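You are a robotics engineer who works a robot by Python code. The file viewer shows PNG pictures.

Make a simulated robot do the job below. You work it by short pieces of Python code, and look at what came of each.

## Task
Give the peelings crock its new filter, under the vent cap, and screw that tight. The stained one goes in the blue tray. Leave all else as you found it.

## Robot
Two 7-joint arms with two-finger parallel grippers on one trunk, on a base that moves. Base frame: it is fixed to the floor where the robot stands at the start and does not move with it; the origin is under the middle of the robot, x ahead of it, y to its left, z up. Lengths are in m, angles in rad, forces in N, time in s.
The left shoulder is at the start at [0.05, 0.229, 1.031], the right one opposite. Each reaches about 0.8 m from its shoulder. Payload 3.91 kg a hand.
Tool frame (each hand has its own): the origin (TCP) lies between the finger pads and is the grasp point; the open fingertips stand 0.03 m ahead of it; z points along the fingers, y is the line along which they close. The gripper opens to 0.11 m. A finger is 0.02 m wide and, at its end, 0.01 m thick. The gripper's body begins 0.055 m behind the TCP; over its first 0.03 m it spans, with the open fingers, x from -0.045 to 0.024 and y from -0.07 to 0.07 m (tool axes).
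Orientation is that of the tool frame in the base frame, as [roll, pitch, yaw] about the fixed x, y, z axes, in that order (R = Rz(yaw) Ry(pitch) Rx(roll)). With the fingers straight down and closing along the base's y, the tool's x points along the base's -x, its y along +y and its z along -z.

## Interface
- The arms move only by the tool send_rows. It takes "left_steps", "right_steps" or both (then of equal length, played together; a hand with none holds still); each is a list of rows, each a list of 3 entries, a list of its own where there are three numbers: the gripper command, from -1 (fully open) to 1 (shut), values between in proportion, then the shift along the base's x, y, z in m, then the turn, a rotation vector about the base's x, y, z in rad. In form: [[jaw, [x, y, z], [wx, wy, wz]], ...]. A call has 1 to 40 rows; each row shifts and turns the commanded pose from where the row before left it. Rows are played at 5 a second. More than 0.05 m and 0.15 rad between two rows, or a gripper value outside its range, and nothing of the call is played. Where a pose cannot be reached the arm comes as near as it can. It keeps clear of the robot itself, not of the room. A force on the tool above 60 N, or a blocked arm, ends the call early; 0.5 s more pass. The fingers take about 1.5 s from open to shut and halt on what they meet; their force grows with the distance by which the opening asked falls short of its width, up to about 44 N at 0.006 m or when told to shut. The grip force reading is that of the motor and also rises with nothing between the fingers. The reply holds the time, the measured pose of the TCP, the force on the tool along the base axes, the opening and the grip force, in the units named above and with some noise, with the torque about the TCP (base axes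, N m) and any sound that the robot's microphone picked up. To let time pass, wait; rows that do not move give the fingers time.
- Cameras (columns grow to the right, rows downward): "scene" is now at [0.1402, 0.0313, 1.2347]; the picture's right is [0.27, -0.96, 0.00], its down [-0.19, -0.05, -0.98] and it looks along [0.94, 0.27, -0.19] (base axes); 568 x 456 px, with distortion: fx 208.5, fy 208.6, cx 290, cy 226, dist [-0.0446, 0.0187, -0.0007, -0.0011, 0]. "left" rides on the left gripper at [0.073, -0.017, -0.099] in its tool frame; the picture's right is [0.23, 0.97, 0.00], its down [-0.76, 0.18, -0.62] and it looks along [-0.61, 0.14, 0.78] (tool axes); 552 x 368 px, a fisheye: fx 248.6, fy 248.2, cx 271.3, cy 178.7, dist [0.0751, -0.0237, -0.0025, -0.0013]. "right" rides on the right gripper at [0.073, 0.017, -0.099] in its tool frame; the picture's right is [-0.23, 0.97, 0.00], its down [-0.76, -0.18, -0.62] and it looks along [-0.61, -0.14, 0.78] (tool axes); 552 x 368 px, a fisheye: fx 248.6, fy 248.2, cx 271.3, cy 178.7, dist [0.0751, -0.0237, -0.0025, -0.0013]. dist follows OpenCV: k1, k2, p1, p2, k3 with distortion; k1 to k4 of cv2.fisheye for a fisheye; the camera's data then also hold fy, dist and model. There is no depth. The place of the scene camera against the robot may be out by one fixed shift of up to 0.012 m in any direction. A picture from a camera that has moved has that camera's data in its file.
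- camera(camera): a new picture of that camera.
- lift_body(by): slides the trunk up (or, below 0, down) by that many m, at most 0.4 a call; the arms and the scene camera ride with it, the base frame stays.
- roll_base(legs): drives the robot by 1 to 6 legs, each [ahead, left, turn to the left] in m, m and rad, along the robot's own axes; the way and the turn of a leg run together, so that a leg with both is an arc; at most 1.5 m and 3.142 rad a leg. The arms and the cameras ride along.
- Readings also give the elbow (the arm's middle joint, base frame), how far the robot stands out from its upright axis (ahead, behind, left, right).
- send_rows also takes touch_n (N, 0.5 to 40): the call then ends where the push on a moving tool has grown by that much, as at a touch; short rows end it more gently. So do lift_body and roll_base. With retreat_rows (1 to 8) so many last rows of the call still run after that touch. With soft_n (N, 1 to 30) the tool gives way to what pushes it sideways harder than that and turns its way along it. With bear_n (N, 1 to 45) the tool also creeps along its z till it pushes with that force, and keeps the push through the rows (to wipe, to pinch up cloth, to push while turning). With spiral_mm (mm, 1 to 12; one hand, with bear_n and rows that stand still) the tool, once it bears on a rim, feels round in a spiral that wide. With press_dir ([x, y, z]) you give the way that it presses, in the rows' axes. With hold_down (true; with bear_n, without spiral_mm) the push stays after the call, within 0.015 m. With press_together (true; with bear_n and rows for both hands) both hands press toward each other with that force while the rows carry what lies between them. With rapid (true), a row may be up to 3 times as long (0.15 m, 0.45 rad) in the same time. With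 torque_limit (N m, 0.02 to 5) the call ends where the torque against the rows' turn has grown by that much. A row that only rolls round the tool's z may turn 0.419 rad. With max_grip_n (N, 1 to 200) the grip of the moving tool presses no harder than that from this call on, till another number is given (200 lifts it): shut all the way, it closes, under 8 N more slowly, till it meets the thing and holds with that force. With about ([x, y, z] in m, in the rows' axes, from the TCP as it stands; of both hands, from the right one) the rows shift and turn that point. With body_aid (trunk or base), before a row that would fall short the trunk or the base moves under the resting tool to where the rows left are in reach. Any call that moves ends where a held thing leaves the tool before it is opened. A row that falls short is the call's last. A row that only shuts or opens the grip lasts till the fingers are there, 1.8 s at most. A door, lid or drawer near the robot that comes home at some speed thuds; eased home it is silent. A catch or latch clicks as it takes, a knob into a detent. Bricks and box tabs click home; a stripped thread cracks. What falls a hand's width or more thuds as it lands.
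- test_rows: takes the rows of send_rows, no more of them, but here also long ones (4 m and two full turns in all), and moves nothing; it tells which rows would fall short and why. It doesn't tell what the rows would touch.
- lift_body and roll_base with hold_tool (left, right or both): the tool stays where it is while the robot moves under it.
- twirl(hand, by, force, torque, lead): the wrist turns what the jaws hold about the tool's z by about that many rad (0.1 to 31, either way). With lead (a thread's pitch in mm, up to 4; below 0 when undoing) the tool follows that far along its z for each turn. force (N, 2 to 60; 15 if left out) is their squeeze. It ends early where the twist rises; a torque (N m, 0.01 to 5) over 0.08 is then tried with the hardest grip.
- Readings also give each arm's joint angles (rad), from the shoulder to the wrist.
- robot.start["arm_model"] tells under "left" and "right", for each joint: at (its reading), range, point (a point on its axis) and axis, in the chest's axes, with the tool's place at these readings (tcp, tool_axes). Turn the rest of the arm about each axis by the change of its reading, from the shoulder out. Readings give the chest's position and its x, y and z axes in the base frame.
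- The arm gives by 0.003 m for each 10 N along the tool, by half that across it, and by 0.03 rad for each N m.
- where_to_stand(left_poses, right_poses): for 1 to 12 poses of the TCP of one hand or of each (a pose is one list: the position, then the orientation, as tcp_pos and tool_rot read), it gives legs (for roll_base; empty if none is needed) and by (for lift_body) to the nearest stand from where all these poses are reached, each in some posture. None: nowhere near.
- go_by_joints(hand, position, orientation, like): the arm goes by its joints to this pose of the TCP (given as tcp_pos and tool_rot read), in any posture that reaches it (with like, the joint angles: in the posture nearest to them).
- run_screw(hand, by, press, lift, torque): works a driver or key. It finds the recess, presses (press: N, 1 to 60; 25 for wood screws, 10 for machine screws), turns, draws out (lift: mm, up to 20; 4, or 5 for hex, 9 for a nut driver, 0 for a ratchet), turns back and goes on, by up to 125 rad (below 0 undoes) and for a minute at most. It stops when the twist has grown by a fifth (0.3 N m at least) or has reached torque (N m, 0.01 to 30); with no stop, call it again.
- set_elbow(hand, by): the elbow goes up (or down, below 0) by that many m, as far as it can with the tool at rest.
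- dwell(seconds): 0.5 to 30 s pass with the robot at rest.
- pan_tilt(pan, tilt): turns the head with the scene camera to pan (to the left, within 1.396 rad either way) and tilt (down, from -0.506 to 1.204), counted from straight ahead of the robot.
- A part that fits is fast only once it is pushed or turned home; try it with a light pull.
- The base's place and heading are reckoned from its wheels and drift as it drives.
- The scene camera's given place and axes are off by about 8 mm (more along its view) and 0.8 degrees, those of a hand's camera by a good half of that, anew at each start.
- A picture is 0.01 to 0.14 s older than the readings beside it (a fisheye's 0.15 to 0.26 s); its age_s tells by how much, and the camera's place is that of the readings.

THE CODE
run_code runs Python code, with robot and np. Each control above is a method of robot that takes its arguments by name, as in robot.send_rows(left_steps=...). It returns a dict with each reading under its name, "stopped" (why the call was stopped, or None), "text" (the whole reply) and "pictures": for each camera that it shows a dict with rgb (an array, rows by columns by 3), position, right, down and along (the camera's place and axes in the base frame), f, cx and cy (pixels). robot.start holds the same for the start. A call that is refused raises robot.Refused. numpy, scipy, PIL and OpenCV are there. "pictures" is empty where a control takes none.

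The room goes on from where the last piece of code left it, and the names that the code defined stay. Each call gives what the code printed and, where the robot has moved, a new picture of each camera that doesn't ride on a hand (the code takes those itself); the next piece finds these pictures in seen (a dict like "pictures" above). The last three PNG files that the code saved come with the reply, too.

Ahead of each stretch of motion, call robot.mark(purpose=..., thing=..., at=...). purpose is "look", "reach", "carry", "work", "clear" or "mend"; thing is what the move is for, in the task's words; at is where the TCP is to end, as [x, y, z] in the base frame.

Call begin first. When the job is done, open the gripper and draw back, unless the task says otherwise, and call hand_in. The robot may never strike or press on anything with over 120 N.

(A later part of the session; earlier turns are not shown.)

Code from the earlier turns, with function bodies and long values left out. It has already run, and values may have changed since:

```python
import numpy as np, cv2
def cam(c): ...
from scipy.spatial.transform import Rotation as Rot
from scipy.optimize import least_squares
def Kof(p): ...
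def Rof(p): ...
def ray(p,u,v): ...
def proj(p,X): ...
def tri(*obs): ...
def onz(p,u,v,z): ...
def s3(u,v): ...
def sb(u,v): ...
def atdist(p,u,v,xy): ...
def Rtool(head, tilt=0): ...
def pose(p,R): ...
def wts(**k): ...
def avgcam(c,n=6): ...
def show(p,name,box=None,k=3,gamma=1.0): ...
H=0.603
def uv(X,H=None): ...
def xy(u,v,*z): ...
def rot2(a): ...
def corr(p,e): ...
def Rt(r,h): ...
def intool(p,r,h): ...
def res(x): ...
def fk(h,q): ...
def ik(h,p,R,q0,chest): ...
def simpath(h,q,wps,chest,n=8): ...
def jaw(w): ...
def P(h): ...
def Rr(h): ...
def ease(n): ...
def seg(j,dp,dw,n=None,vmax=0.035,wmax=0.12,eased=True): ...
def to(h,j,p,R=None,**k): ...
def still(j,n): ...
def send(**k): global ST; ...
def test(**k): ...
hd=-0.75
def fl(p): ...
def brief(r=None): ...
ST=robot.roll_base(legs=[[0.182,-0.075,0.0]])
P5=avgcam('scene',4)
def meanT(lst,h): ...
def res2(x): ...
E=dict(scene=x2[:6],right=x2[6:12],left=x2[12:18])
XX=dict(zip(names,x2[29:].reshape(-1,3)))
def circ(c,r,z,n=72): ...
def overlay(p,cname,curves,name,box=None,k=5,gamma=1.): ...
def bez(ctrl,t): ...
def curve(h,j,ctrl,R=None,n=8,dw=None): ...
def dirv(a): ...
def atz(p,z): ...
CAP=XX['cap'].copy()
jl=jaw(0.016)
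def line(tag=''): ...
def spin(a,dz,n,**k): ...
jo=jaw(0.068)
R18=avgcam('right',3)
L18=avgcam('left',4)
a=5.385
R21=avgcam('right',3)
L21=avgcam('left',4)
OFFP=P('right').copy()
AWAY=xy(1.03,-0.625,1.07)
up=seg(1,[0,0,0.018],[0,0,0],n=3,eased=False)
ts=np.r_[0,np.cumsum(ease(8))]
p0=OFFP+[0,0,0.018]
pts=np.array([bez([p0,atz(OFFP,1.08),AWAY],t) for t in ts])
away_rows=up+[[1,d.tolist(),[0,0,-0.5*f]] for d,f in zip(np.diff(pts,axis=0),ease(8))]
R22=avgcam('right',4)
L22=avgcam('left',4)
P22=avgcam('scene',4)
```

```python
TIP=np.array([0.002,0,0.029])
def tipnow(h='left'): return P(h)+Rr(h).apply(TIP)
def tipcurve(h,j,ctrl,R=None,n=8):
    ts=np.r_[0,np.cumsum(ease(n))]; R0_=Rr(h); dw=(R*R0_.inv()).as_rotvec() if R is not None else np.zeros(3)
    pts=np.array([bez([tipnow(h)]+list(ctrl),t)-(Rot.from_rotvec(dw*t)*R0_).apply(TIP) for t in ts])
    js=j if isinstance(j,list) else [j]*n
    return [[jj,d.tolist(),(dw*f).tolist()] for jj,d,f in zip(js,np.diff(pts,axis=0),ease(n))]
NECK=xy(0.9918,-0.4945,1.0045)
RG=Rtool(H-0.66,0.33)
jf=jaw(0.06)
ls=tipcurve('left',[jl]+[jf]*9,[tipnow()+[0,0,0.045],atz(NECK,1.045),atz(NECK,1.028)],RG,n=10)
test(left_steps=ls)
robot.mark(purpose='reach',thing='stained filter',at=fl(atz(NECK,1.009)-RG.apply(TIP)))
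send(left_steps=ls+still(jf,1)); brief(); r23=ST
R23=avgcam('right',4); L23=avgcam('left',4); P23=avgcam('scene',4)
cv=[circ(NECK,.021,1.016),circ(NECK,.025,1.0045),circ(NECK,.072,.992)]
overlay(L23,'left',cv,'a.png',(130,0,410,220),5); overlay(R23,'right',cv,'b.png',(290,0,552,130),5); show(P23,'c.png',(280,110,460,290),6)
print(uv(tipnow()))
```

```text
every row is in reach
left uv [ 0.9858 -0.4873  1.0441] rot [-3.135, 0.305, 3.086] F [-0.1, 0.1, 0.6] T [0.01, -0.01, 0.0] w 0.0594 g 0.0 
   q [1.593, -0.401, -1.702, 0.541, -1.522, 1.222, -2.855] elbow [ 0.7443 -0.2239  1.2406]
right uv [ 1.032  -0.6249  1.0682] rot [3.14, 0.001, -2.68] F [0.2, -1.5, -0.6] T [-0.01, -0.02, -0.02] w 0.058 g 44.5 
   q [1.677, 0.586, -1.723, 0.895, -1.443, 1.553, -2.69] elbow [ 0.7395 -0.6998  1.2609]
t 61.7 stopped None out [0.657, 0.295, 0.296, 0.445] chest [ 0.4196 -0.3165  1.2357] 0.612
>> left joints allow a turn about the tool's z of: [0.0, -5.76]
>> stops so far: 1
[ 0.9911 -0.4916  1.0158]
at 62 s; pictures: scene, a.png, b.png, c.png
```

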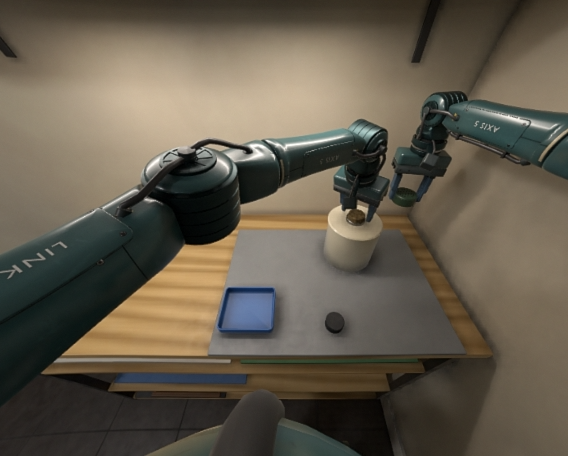

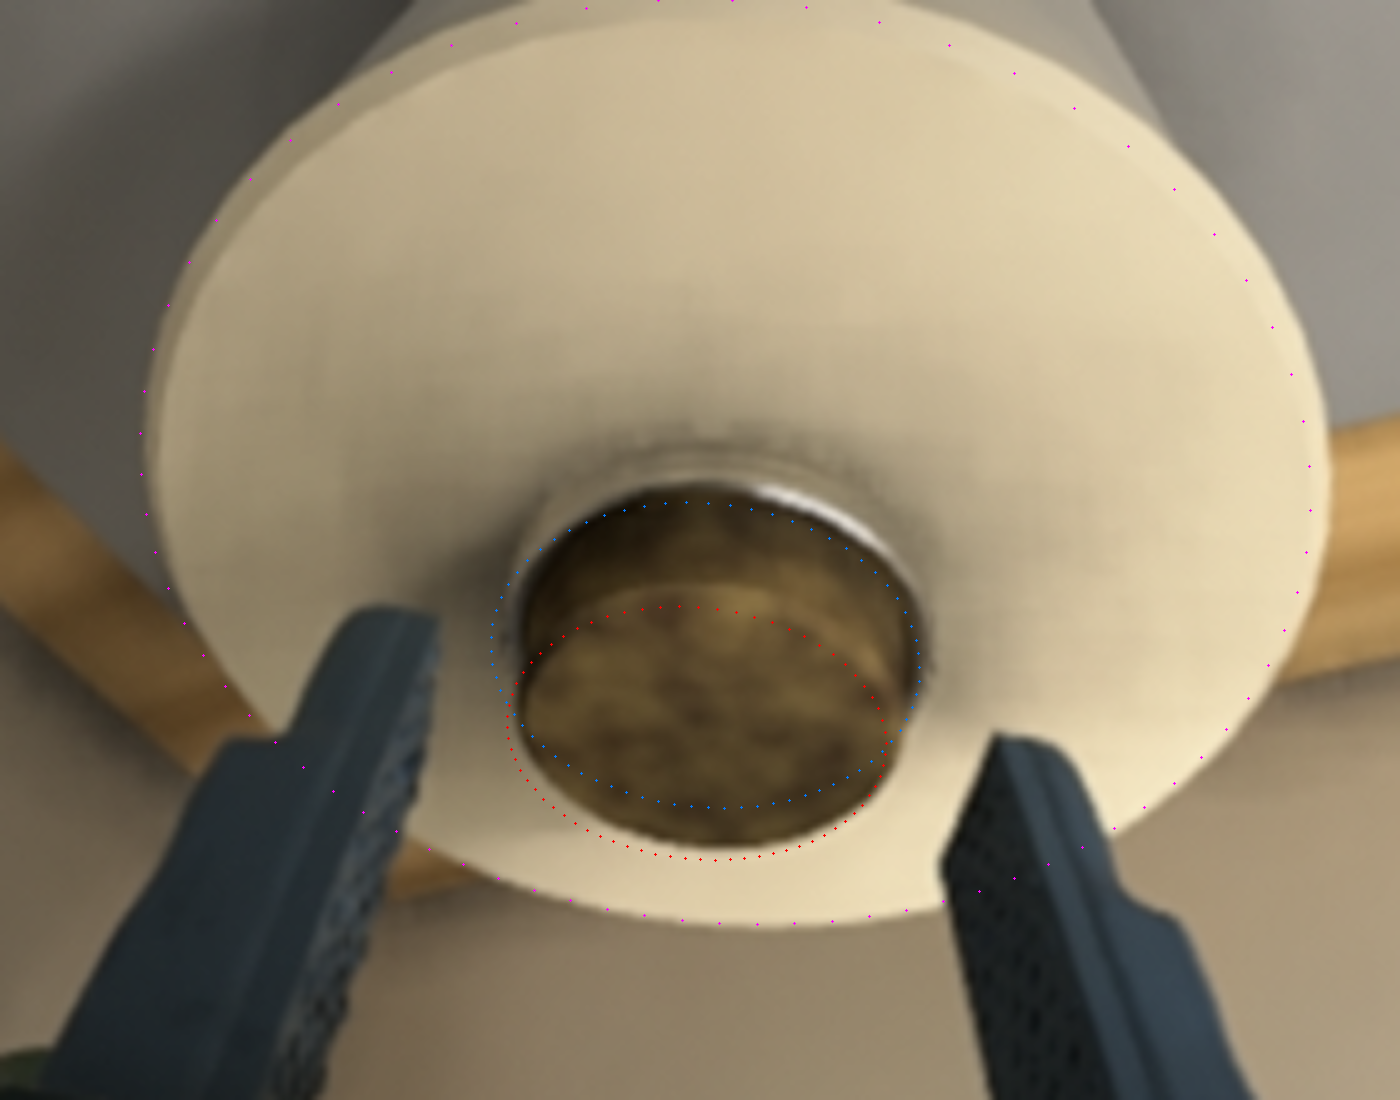

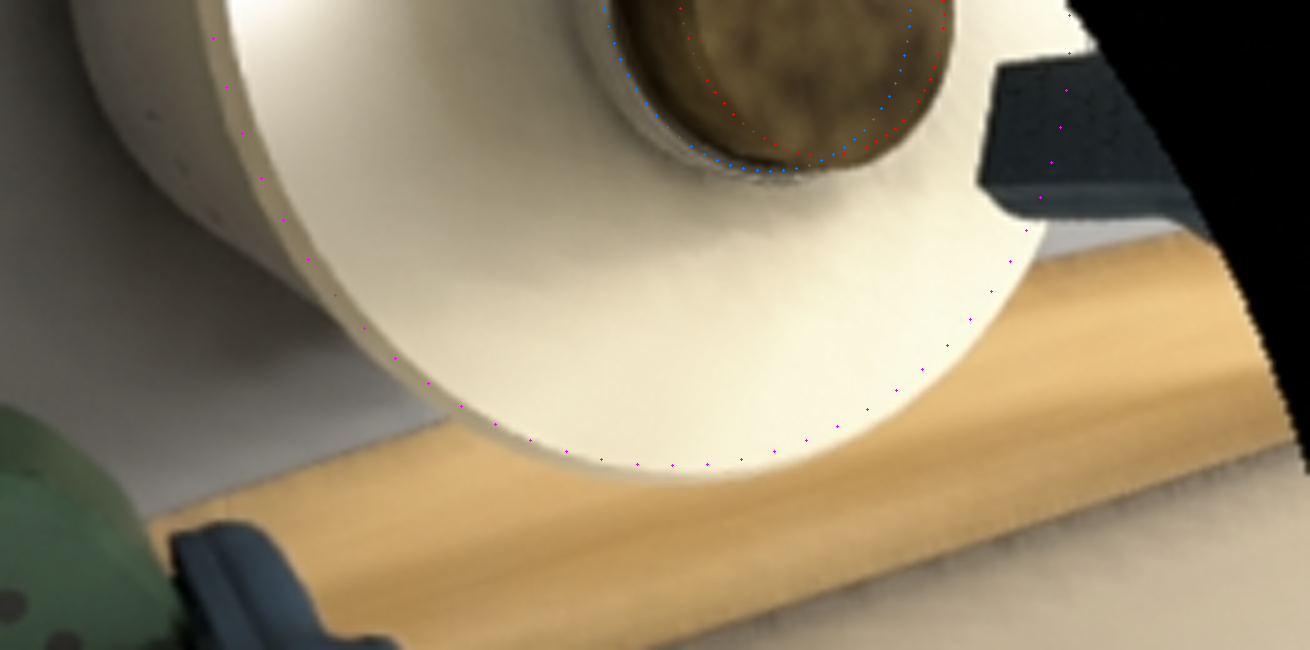

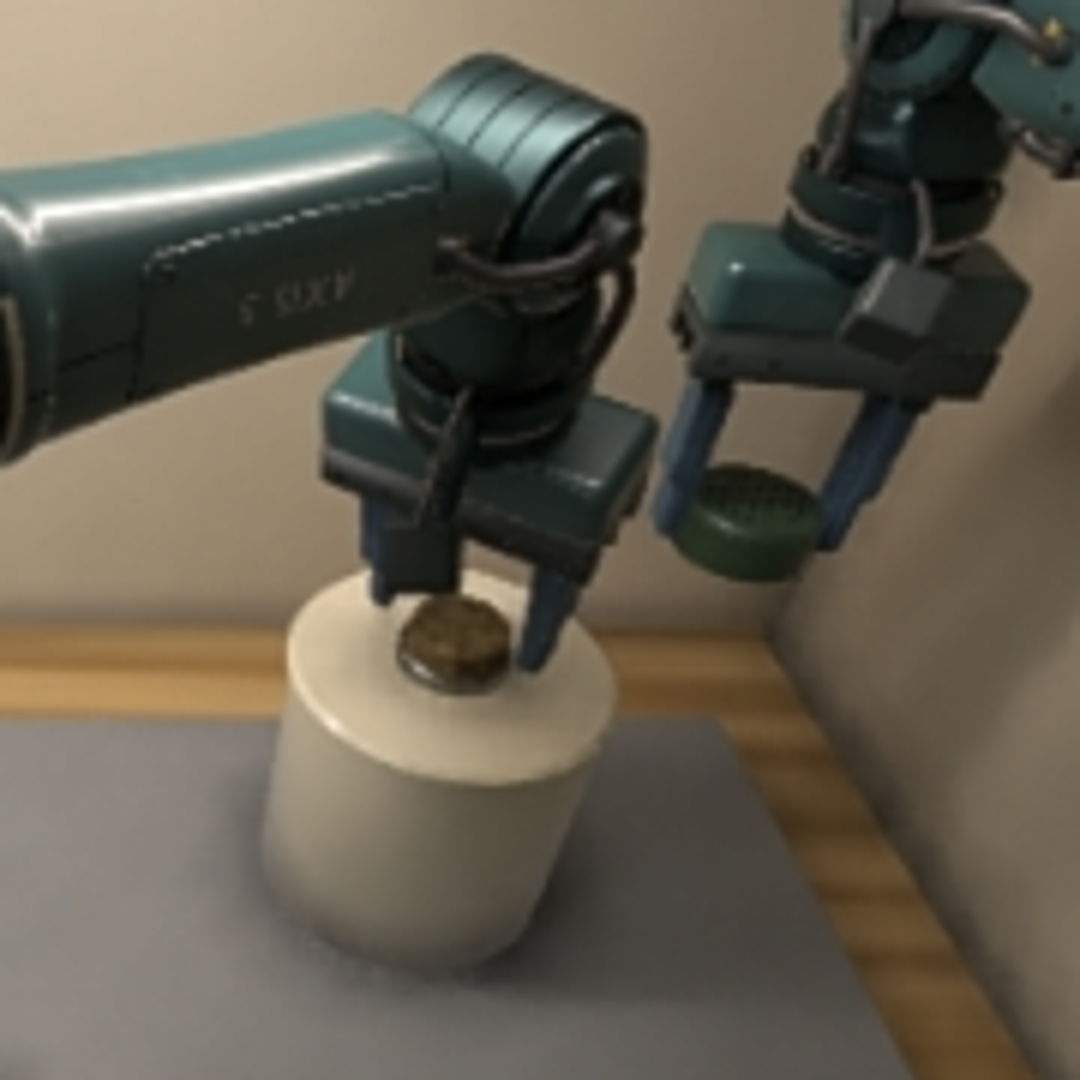

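```python
def zp(pts,org,k): return [(org[0]+(u+.5)/k-.5,org[1]+(v+.5)/k-.5) for u,v in pts]
def fitc(views,z=None,r=None,x0=None):
    rays=[ray(corr(p,E[c]),*u) for p,c,us in views for u in us]
    def f(x):
        zz=x[2] if z is None else z; rr=x[3] if r is None else r
        return [np.linalg.norm((o+d*(zz-o[2])/d[2])[:2]-x[:2])-rr for o,d in rays]
    so=least_squares(f,np.r_[NECK if x0 is None else x0,0.02]); x=so.x
    if z is not None: x[2]=z
    if r is not None: x[3]=r
    print('circle uv',uv(x[:3]),'r',round(x[3],4),'rms',round(float(np.std(so.fun)),5)); return x
eL=zp([(521,735),(560,792),(620,830),(715,848),(800,836),(870,797),(901,742),(700,582),(600,607),(800,600),(870,657)],(130,0),5)
eR=zp([(953,10),(940,90),(900,145),(840,171),(780,155),(730,110),(695,40)],(290,0),5)
fitc([(L23,'left',eL),(R23,'right',eR)]); fitc([(L23,'left',eL)],z=1.015); fitc([(R23,'right',eR)],z=1.015)
nL=zp([(519,615),(545,552),(610,502),(700,482),(790,500),(870,548),(915,605),(922,660)],(130,0),5)
nR=zp([(610,5),(630,70),(680,130),(740,163),(790,172)],(290,0),5)
fitc([(L23,'left',nL),(R23,'right',nR)]); fitc([(L23,'left',nL)],z=1.004)
Y=Rr('left').apply([[.0092,.0297,.029],[-.0092,.0297,.029]])+P('left')
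print(proj(corr(R23,E['right']),Y),zp([(998,66),(978,184)],(290,0),5))
print(proj(corr(L23,E['left']),Y),zp([(997,733),(940,860)],(130,0),5))
# side view: heights of the neck's rim and the filter's top on their near side
q=corr(L22,E['left'])
for n,u,rr in[('top',(660,522),.021),('rim',(660,415),.025),('foot',(660,328),.025)]:
    print(n,atdist(q,*zp([u],(160,80),6)[0],(NECK-rr*dirv(H+hd))[:2]))
```

```text
circle uv [ 0.9923 -0.4925  1.0142] r 0.0218 rms 0.00083
circle uv [ 0.9908 -0.4926  1.015 ] r 0.0214 rms 0.00034
circle uv [ 0.9939 -0.4924  1.015 ] r 0.0212 rms 0.00012
circle uv [ 0.9924 -0.4929  1.0014] r 0.0244 rms 0.00055
circle uv [ 0.9891 -0.4914  1.004 ] r 0.0231 rms 0.00028
[[487.6286  11.8101]
 [483.8523  34.8878]] [(489.2, 12.8), (485.2, 36.4)]
[[327.9638 146.8021]
 [317.1746 172.5362]] [(329.0, 146.2), (317.6, 171.6)]
top [1.0767 0.1642 1.0167]
rim [1.0727 0.1619 1.0044]
foot [1.0727 0.16   0.9947]
at 62 s; pictures: none, as the robot has not moved
```

```python
RG=Rtool(H-0.64,0.38)
GT=xy(0.9925,-0.4935,1.009)
ls=tipcurve('left',jf,[GT],RG,n=3); test(left_steps=ls)
send(left_steps=ls+still(1,1)+still(1,1),max_grip_n=16); brief(); r24=ST
print(uv(tipnow()))
R24=avgcam('right',4); L24=avgcam('left',4)
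show(L24,'a.png',(130,0,410,220),5); show(R24,'b.png',(290,0,552,130),5)
```

```text
every row is in reach
left uv [ 0.9853 -0.4896  1.037 ] rot [3.136, 0.378, 3.105] F [-0.4, -0.9, 0.8] T [0.02, -0.01, 0.0] w 0.0426 g 12.1 
   q [1.595, -0.333, -1.737, 0.698, -1.576, 1.131, -2.724] elbow [ 0.7554 -0.2053  1.2387]
right uv [ 1.032  -0.6251  1.0681] rot [3.14, 0.001, -2.68] F [0.3, 0.1, -1.7] T [0.0, -0.04, -0.02] w 0.058 g 44.7 
   q [1.677, 0.586, -1.723, 0.895, -1.443, 1.553, -2.69] elbow [ 0.7395 -0.6998  1.2609]
t 64.5 stopped None out [0.657, 0.295, 0.295, 0.445] chest [ 0.4196 -0.3167  1.2357] 0.612
>> left joints allow a turn about the tool's z of: [0.175, -5.76]
>> stops so far: 1
[ 0.9925 -0.4948  1.0093]
at 65 s; pictures: scene, a.png, b.png
```

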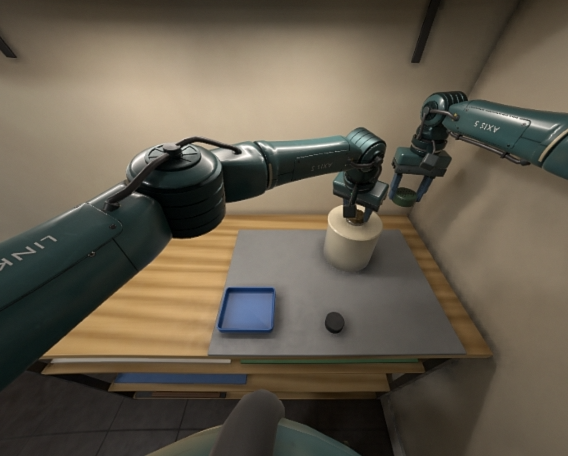

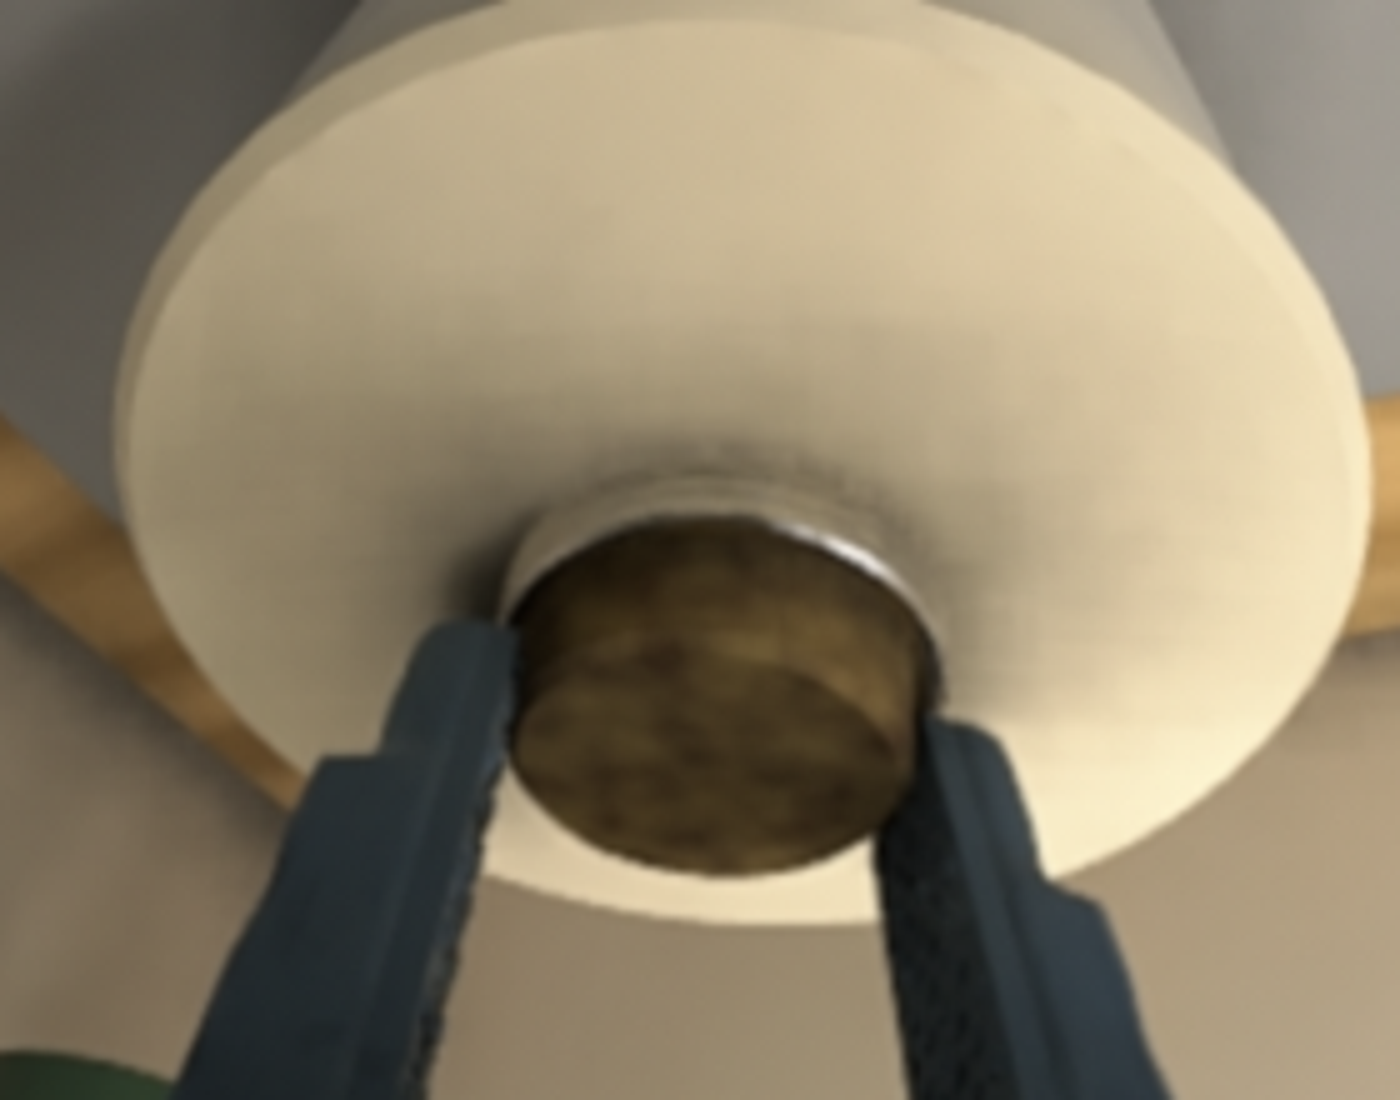

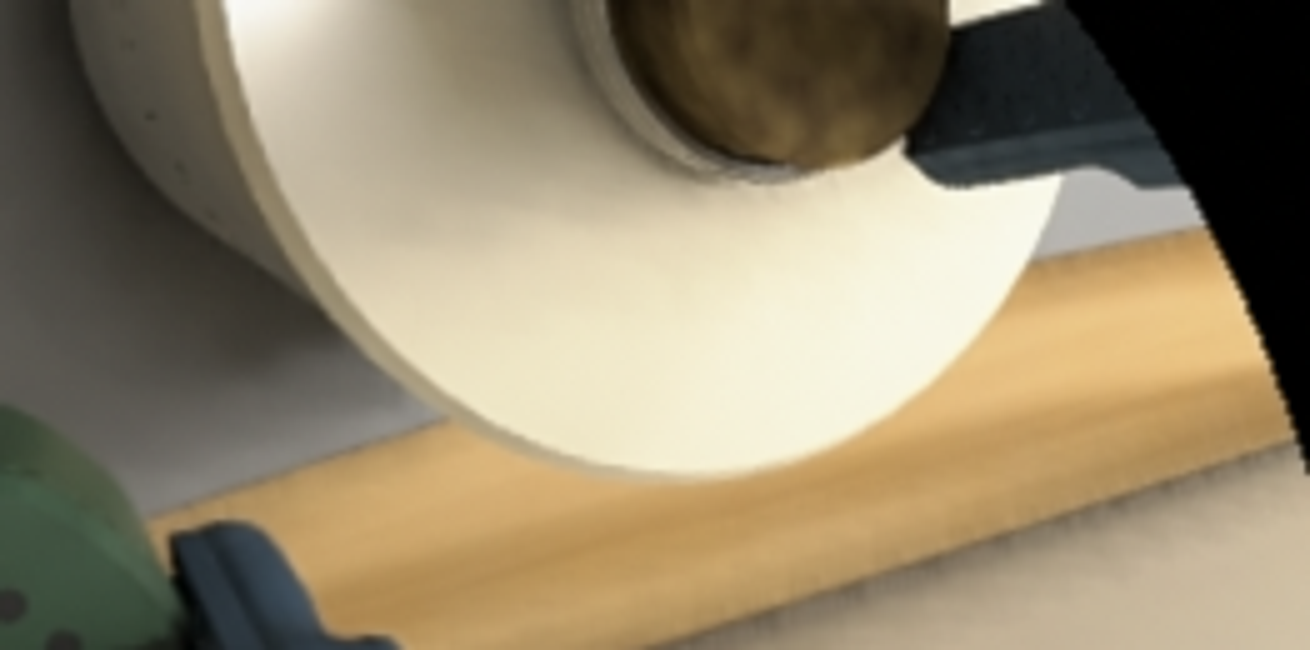

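```python
q=corr(P5,E['scene'])
tc=np.array([onz(q,*s3(*u),0.875) for u in [(679,858),(827,858),(821,987),(648,987)]]); print([uv(a) for a in tc])
TRAY=tc.mean(0); print(uv(TRAY))
SEAT=tipnow().copy(); SEATR=Rr('left')
def polyrows(j,ctrl,n,es=None):
    es=ease(n) if es is None else es
    ts=np.r_[0,np.cumsum(es)]; pts=np.array([bez(ctrl,t) for t in ts])
    return [[j,d.tolist(),[0,0,0]] for d in np.diff(pts,axis=0)],pts
p0=GT+[0,0,0.018]
rows,pts=polyrows(1,[p0,atz(GT,1.075),atz(TRAY,1.09),atz(TRAY,0.93),atz(TRAY,0.885)],15)
print(np.c_[np.linalg.norm(pts[:,:2]-NECK[:2],axis=1),pts[:,2]-0.015].round(3).tolist(),max(np.linalg.norm(r_[1]) for r_ in rows))
ls=[[1,[0,0,d],[0,0,0]] for d in(0.003,0.006,0.009)]+rows
test(left_steps=ls)
robot.mark(purpose='carry',thing='stained filter to the blue tray',at=fl(atz(TRAY,0.868)-RG.apply(TIP)))
send(left_steps=ls+still(1,1)); brief(); r25=ST; print(uv(tipnow()))
R25=avgcam('right',4); L25=avgcam('left',4); P25=avgcam('scene',4)
show(L25,'a.png',None,2); show(R25,'b.png',(290,0,552,130),5); show(P25,'c.png',(300,160,420,280),8)
```

```text
[array([ 0.8511, -0.1514,  0.875 ]), array([ 0.8546, -0.2814,  0.875 ]), array([ 0.7448, -0.285 ,  0.875 ]), array([ 0.741 , -0.1547,  0.875 ])]
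[ 0.7979 -0.2181  0.875 ]
[[0.001, 1.012], [0.004, 1.019], [0.015, 1.027], [0.038, 1.035], [0.073, 1.04], [0.116, 1.04], [0.163, 1.035], [0.21, 1.023], [0.252, 1.005], [0.286, 0.982], [0.31, 0.957], [0.325, 0.932], [0.333, 0.909], [0.337, 0.891], [0.338, 0.878], [0.338, 0.87]] 0.04856265784222275
every row is in reach
left uv [ 0.7907 -0.2138  0.9136] rot [3.136, 0.378, 3.105] F [-0.2, -1.0, 0.0] T [0.01, -0.01, -0.01] w 0.0426 g 13.1 
   q [1.503, 0.705, -2.051, 2.183, -2.295, 0.981, -2.053] elbow [0.7136 0.103  1.2102]
right uv [ 1.032  -0.6251  1.0681] rot [3.14, 0.001, -2.68] F [0.3, -1.3, 0.1] T [0.02, 0.01, 0.01] w 0.058 g 43.6 
   q [1.676, 0.586, -1.723, 0.895, -1.445, 1.553, -2.69] elbow [ 0.7395 -0.6998  1.2609]
t 68.5 stopped None out [0.657, 0.295, 0.485, 0.445] chest [ 0.4196 -0.3167  1.236 ] 0.612
>> left joints allow a turn about the tool's z of: [1.396, -6.109]
>> stops so far: 1
[ 0.7979 -0.219   0.8859]
at 69 s; pictures: scene, a.png, b.png, c.png
```

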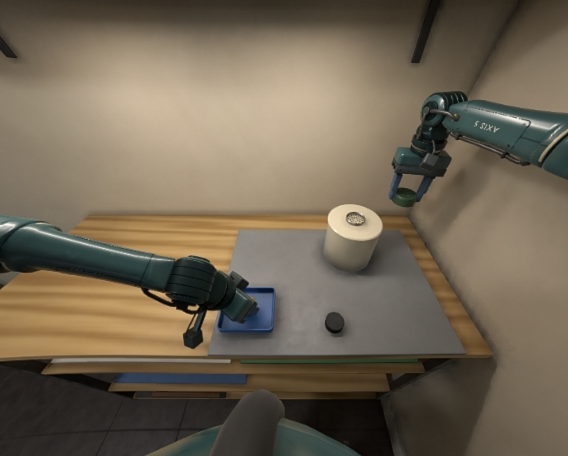

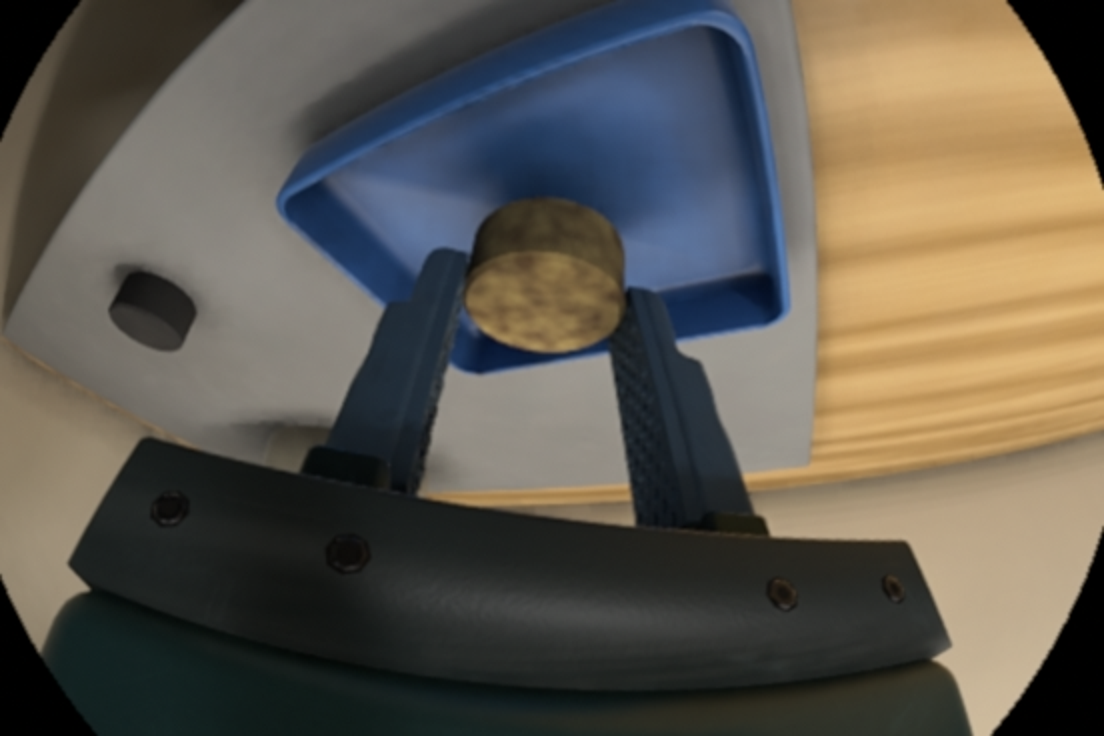

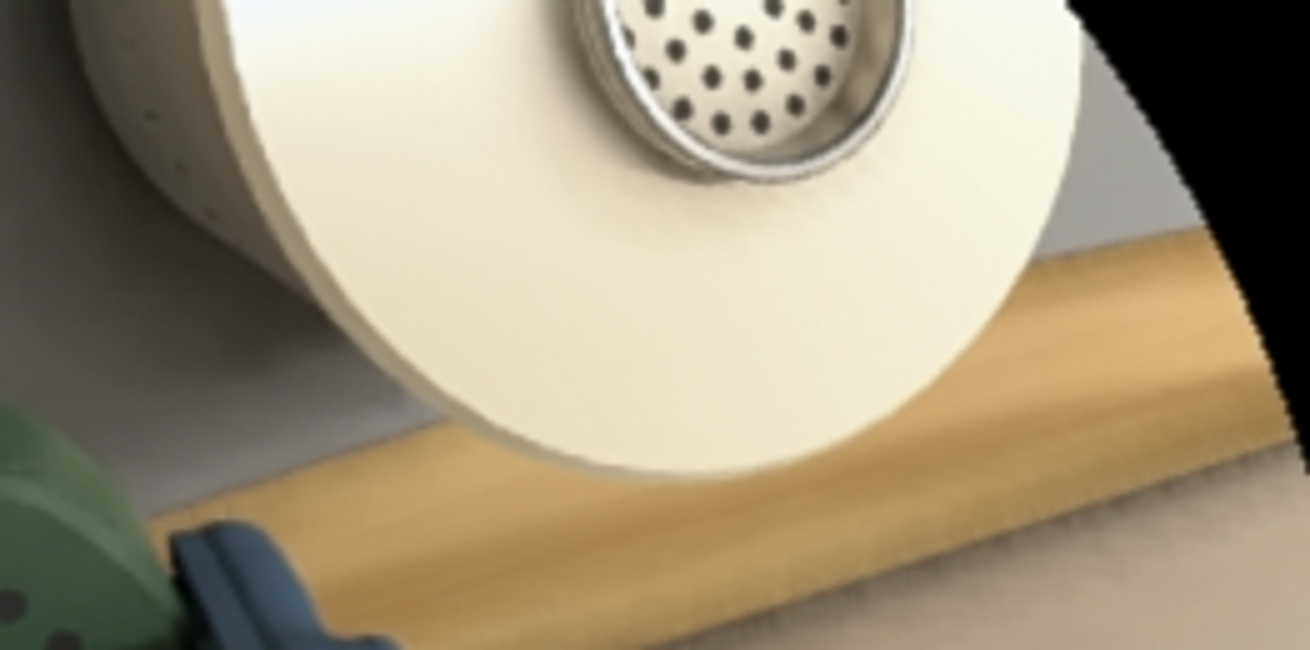

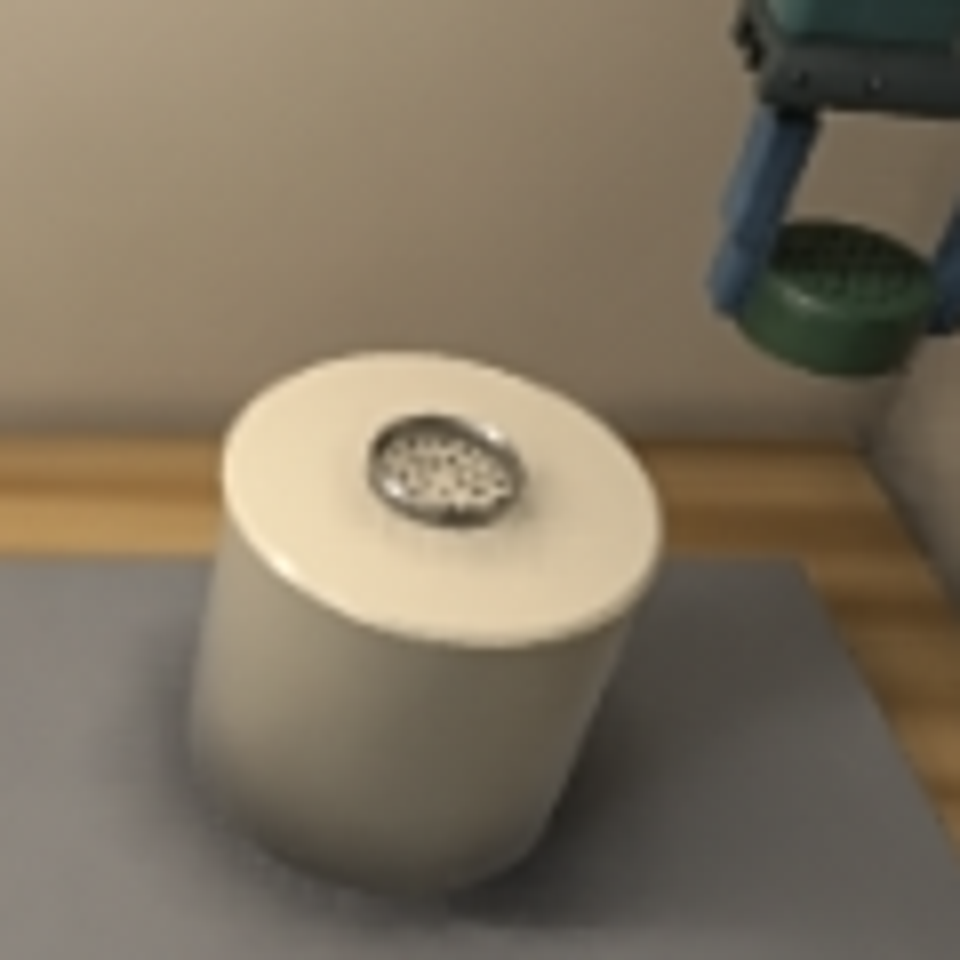

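```python
print(uv(onz(corr(L25,E['left']),*zp([(146,327)],(0,0),2)[0],0.871)))
send(left_steps=seg(1,[0,0,-0.012],[0,0,0],n=3,eased=False)+seg(1,[0,0,-0.014],[0,0,0],n=7,eased=False),touch_n=3); line('down'); print(uv(tipnow())); r26=ST
if ST['stopped'] and tipnow()[2]<0.875:
    robot.mark(purpose='clear',thing='stained filter in the blue tray',at=fl(P('left')+[0,0,0.03]))
    send(left_steps=still(jf,1)); line('open')
    FIL=XX['fil'].copy()
    robot.mark(purpose='reach',thing='new filter',at=fl(atz(FIL,0.865)-RG.apply(TIP)))
    ls=tipcurve('left',jf,[atz(TRAY,0.92),atz(TRAY,0.94),atz(FIL,0.95),atz(FIL,0.885)],RG,n=12)
    send(left_steps=ls+still(jf,2)); brief(); r27=ST; print(uv(tipnow()))
    L27=avgcam('left',4); P27=avgcam('scene',4)
    overlay(L27,'left',[circ(FIL,.0215,.871),circ(FIL,.0215,.850)],'a.png',(130,0,410,220),5,.7); show(P27,'b.png',(190,250,390,370),6)
```

```text
[ 0.7694 -0.4228  0.871 ]
down R [ 1.0319 -0.6251  1.068 ] q7 -2.69 F [0.4, -0.1, -0.3] T [0.01, 0.0, 0.0] w 0.058 43.5 | L [ 0.7906 -0.2151  0.8993] F [-0.3, -0.1, -0.4] T [-0.03, -0.03, 0.03] 0.0426 stopped in row 6 (left hand): the force on the tool changed by as much as was asked; the commanded pose now lies on the row's line, as far along as the tool got
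>> stopped in row 6 (left hand): the force on the tool changed by as much as was asked; the commanded pose now lies on the row's line, as far along as the tool got
[ 0.7978 -0.2203  0.8716]
open R [ 1.032  -0.6251  1.0681] q7 -2.69 F [-0.1, 0.1, 0.3] T [0.01, -0.04, 0.03] w 0.058 43.8 | L [ 0.7906 -0.2151  0.8992] F [1.1, 0.3, 0.4] T [0.01, 0.02, 0.0] 0.0594 None
left uv [ 0.7614 -0.4223  0.9129] rot [-3.139, 0.379, 3.103] F [-0.8, -0.7, 0.0] T [0.0, 0.0, 0.0] w 0.0594 g 0.0 
   q [1.408, 0.009, -1.918, 1.822, -2.21, 1.175, -1.782] elbow [ 0.7717 -0.1006  1.1783]
right uv [ 1.032  -0.6251  1.0681] rot [3.14, 0.001, -2.68] F [-0.6, 1.1, -0.6] T [-0.02, 0.01, -0.03] w 0.058 g 44.7 
   q [1.676, 0.586, -1.723, 0.897, -1.445, 1.552, -2.69] elbow [ 0.7404 -0.697   1.2612]
t 73.7 stopped None out [0.657, 0.295, 0.295, 0.445] chest [ 0.4194 -0.3167  1.2367] 0.612
>> left joints allow a turn about the tool's z of: [1.571, -5.411]
>> stops so far: 1
[ 0.7685 -0.4276  0.8852]
at 74 s; pictures: scene, a.png, b.png
```

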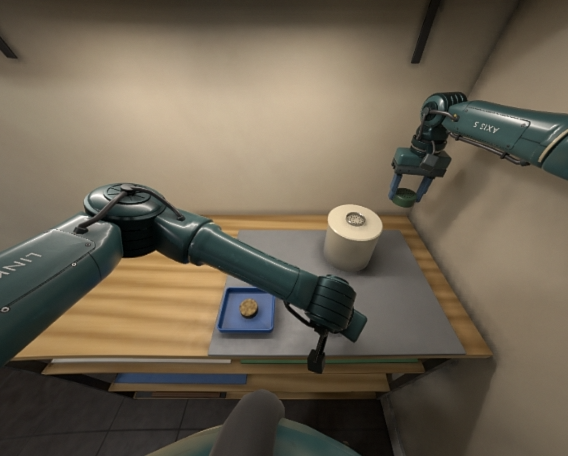

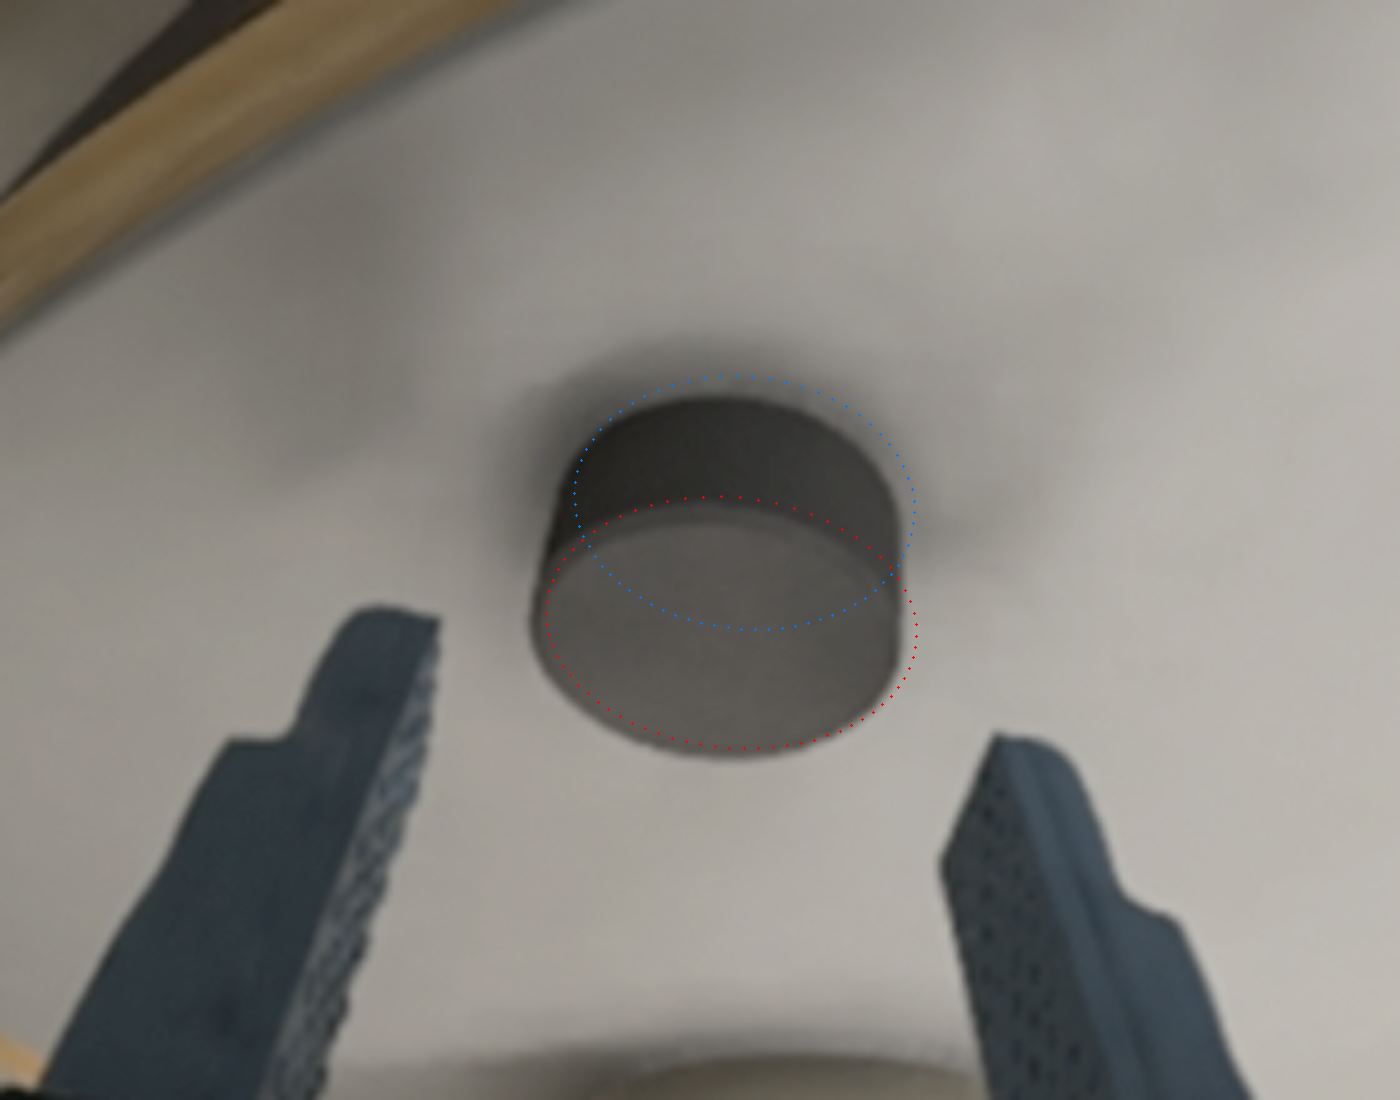

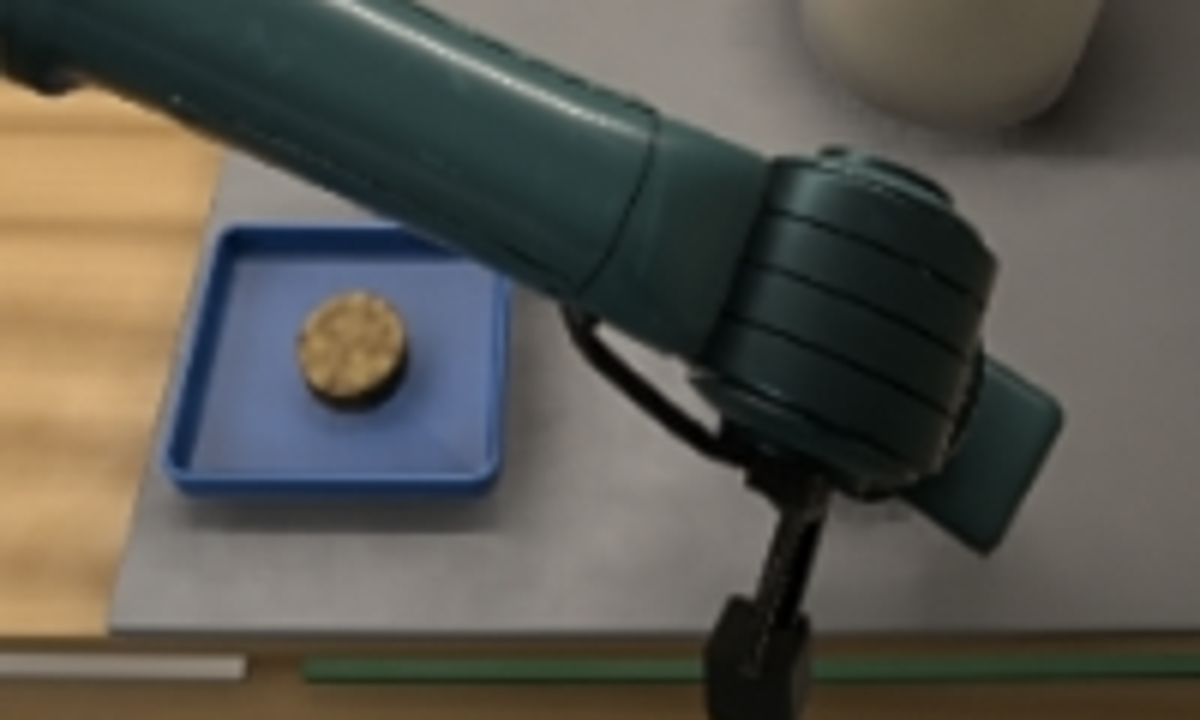

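```python
from scipy.ndimage import map_coordinates, gaussian_filter
from scipy.spatial import ConvexHull
def silpts(q,c,r=.0215,h=.02,ch=.0012):
    X=np.vstack([circ(c,r-ch,c[2],120),circ(c,r,c[2]-ch,120),circ(c,r,c[2]-h+ch,120),circ(c,r-ch,c[2]-h,120)])
    return proj(q,X)
def fitsil(p,cn,c0,angs,h=None,rng=3,z=None):
    q=corr(p,E[cn]); im=gaussian_filter(p['rgb'].astype(float),(.5,.5,0)); x=np.r_[c0,.02 if h is None else h]
    N=np.c_[np.cos(angs),np.sin(angs)]
    for it in range(4):
        U=silpts(q,x[:3],h=x[3]); B=U[np.argmax(U@N.T,0)]; ts=np.linspace(-rng,rng,121); S=[]
        for b,n in zip(B,N):
            L=b+ts[:,None]*n; v=np.array([map_coordinates(im[...,k],[L[:,1],L[:,0]],order=3) for k in range(3)])
            g=np.linalg.norm(np.gradient(v,axis=1),axis=0); S.append(b@n+ts[np.argmax(g)])
        S=np.array(S)
        so=least_squares(lambda y:np.r_[(silpts(q,y[:3],h=y[3])@N.T).max(0)-S,0 if h is None else (y[3]-h)*1e5,0 if z is None else (y[2]-z)*1e5],x,loss='soft_l1',f_scale=.3,x_scale=.001); x=so.x
    print('top uv',uv(x[:3]),'h',round(x[3],4),'rms',np.std(so.fun).round(2)); return x
A=np.radians(np.arange(0,360,15))
xn=fitsil(L27,'left',xy(0.769,-0.429,0.872),A,rng=4)
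A2=np.radians([20,35,50,65,80,95,110,125,140,155,210,225,240,255,270,285,300,315,330,345])
xo=fitsil(L25,'left',xy(0.7965,-0.218,0.892),A2,h=xn[3],rng=3)
t25=np.array(r25['left_tcp_pos'])+Rt(r25,'left').apply(TIP)
print('old in hand (top - tip)',uv(xo[:3]-t25))
```

```text
top uv [ 0.7684 -0.4284  0.8741] h 0.0211 rms 0.09
top uv [ 0.7972 -0.2183  0.8923] h 0.0211 rms 0.65
old in hand (top - tip) [-0.0007  0.0007  0.0064]
at 74 s; pictures: none, as the robot has not moved
```

```python
GN=xy(0.7691,-0.4291,0.8677)
send(left_steps=tipcurve('left',jf,[GN],None,n=3)+still(1,2),max_grip_n=16); line('grip'); r28=ST; print(uv(tipnow()))
L28=avgcam('left',3)
if 0.039<ST['left_gripper_width']<0.046:
    PRE=atz(GT,1.026)
    p0=tipnow()
    rows,pts=polyrows(1,[p0,atz(p0,0.93),atz(p0,1.09),atz(GT,1.08),PRE],15)
    print(np.c_[np.linalg.norm(pts[:,:2]-NECK[:2],axis=1),pts[:,2]-0.015].round(3).tolist(),max(np.linalg.norm(r_[1]) for r_ in rows))
    test(left_steps=rows)
    robot.mark(purpose='carry',thing='new filter into the vent of the crock',at=fl(GT-RG.apply(TIP)))
    send(left_steps=rows+still(1,2)); brief(); r29=ST; print(uv(tipnow()))
    R29=avgcam('right',4); L29=avgcam('left',4); P29=avgcam('scene',4)
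    xh=fitsil(L29,'left',tipnow()+[0,0,.0064],A2,h=xn[3],rng=2); print('new in hand',uv(xh[:3]-tipnow()))
    show(L29,'a.png',(130,0,410,220),5); show(R29,'b.png',(290,0,552,130),5); show(L25,'c.png',(130,0,410,220),5)
```

```text
grip R [ 1.032  -0.6251  1.0681] q7 -2.69 F [-0.2, 0.3, -0.6] T [0.02, 0.0, 0.03] w 0.058 44.1 | L [ 0.7619 -0.422   0.8953] F [0.0, -0.1, -0.4] T [-0.05, -0.01, 0.01] 0.0426 None
[ 0.7689 -0.4273  0.8676]
[[0.233, 0.853], [0.233, 0.863], [0.232, 0.879], [0.23, 0.901], [0.224, 0.926], [0.214, 0.953], [0.197, 0.98], [0.174, 1.004], [0.145, 1.023], [0.112, 1.036], [0.079, 1.042], [0.05, 1.041], [0.026, 1.036], [0.01, 1.028], [0.002, 1.019], [0.001, 1.011]] 0.03491130113020373
every row is in reach
left uv [ 0.9862 -0.4882  1.0551] rot [-3.139, 0.377, 3.103] F [0.6, 0.1, -0.5] T [0.01, -0.01, 0.0] w 0.0422 g 12.8 
   q [1.59, -0.319, -1.593, 0.709, -1.679, 1.215, -2.74] elbow [ 0.7553 -0.201   1.231 ]
right uv [ 1.032  -0.6251  1.0681] rot [3.14, 0.001, -2.68] F [-0.2, -0.4, -0.4] T [0.01, 0.02, -0.02] w 0.058 g 43.4 
   q [1.691, 0.585, -1.719, 0.892, -1.442, 1.569, -2.691] elbow [ 0.7416 -0.6968  1.2565]
t 79.9 stopped None out [0.657, 0.295, 0.295, 0.444] chest [ 0.4195 -0.3153  1.2277] 0.612
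>> left joints allow a turn about the tool's z of: [0.175, -5.76]
>> stops so far: 1
[ 0.9932 -0.4935  1.0274]
top uv [ 0.9915 -0.4932  1.0346] h 0.0211 rms 0.99
new in hand [-0.0017  0.0003  0.0072]
at 80 s; pictures: scene, a.png, b.png, c.png
```

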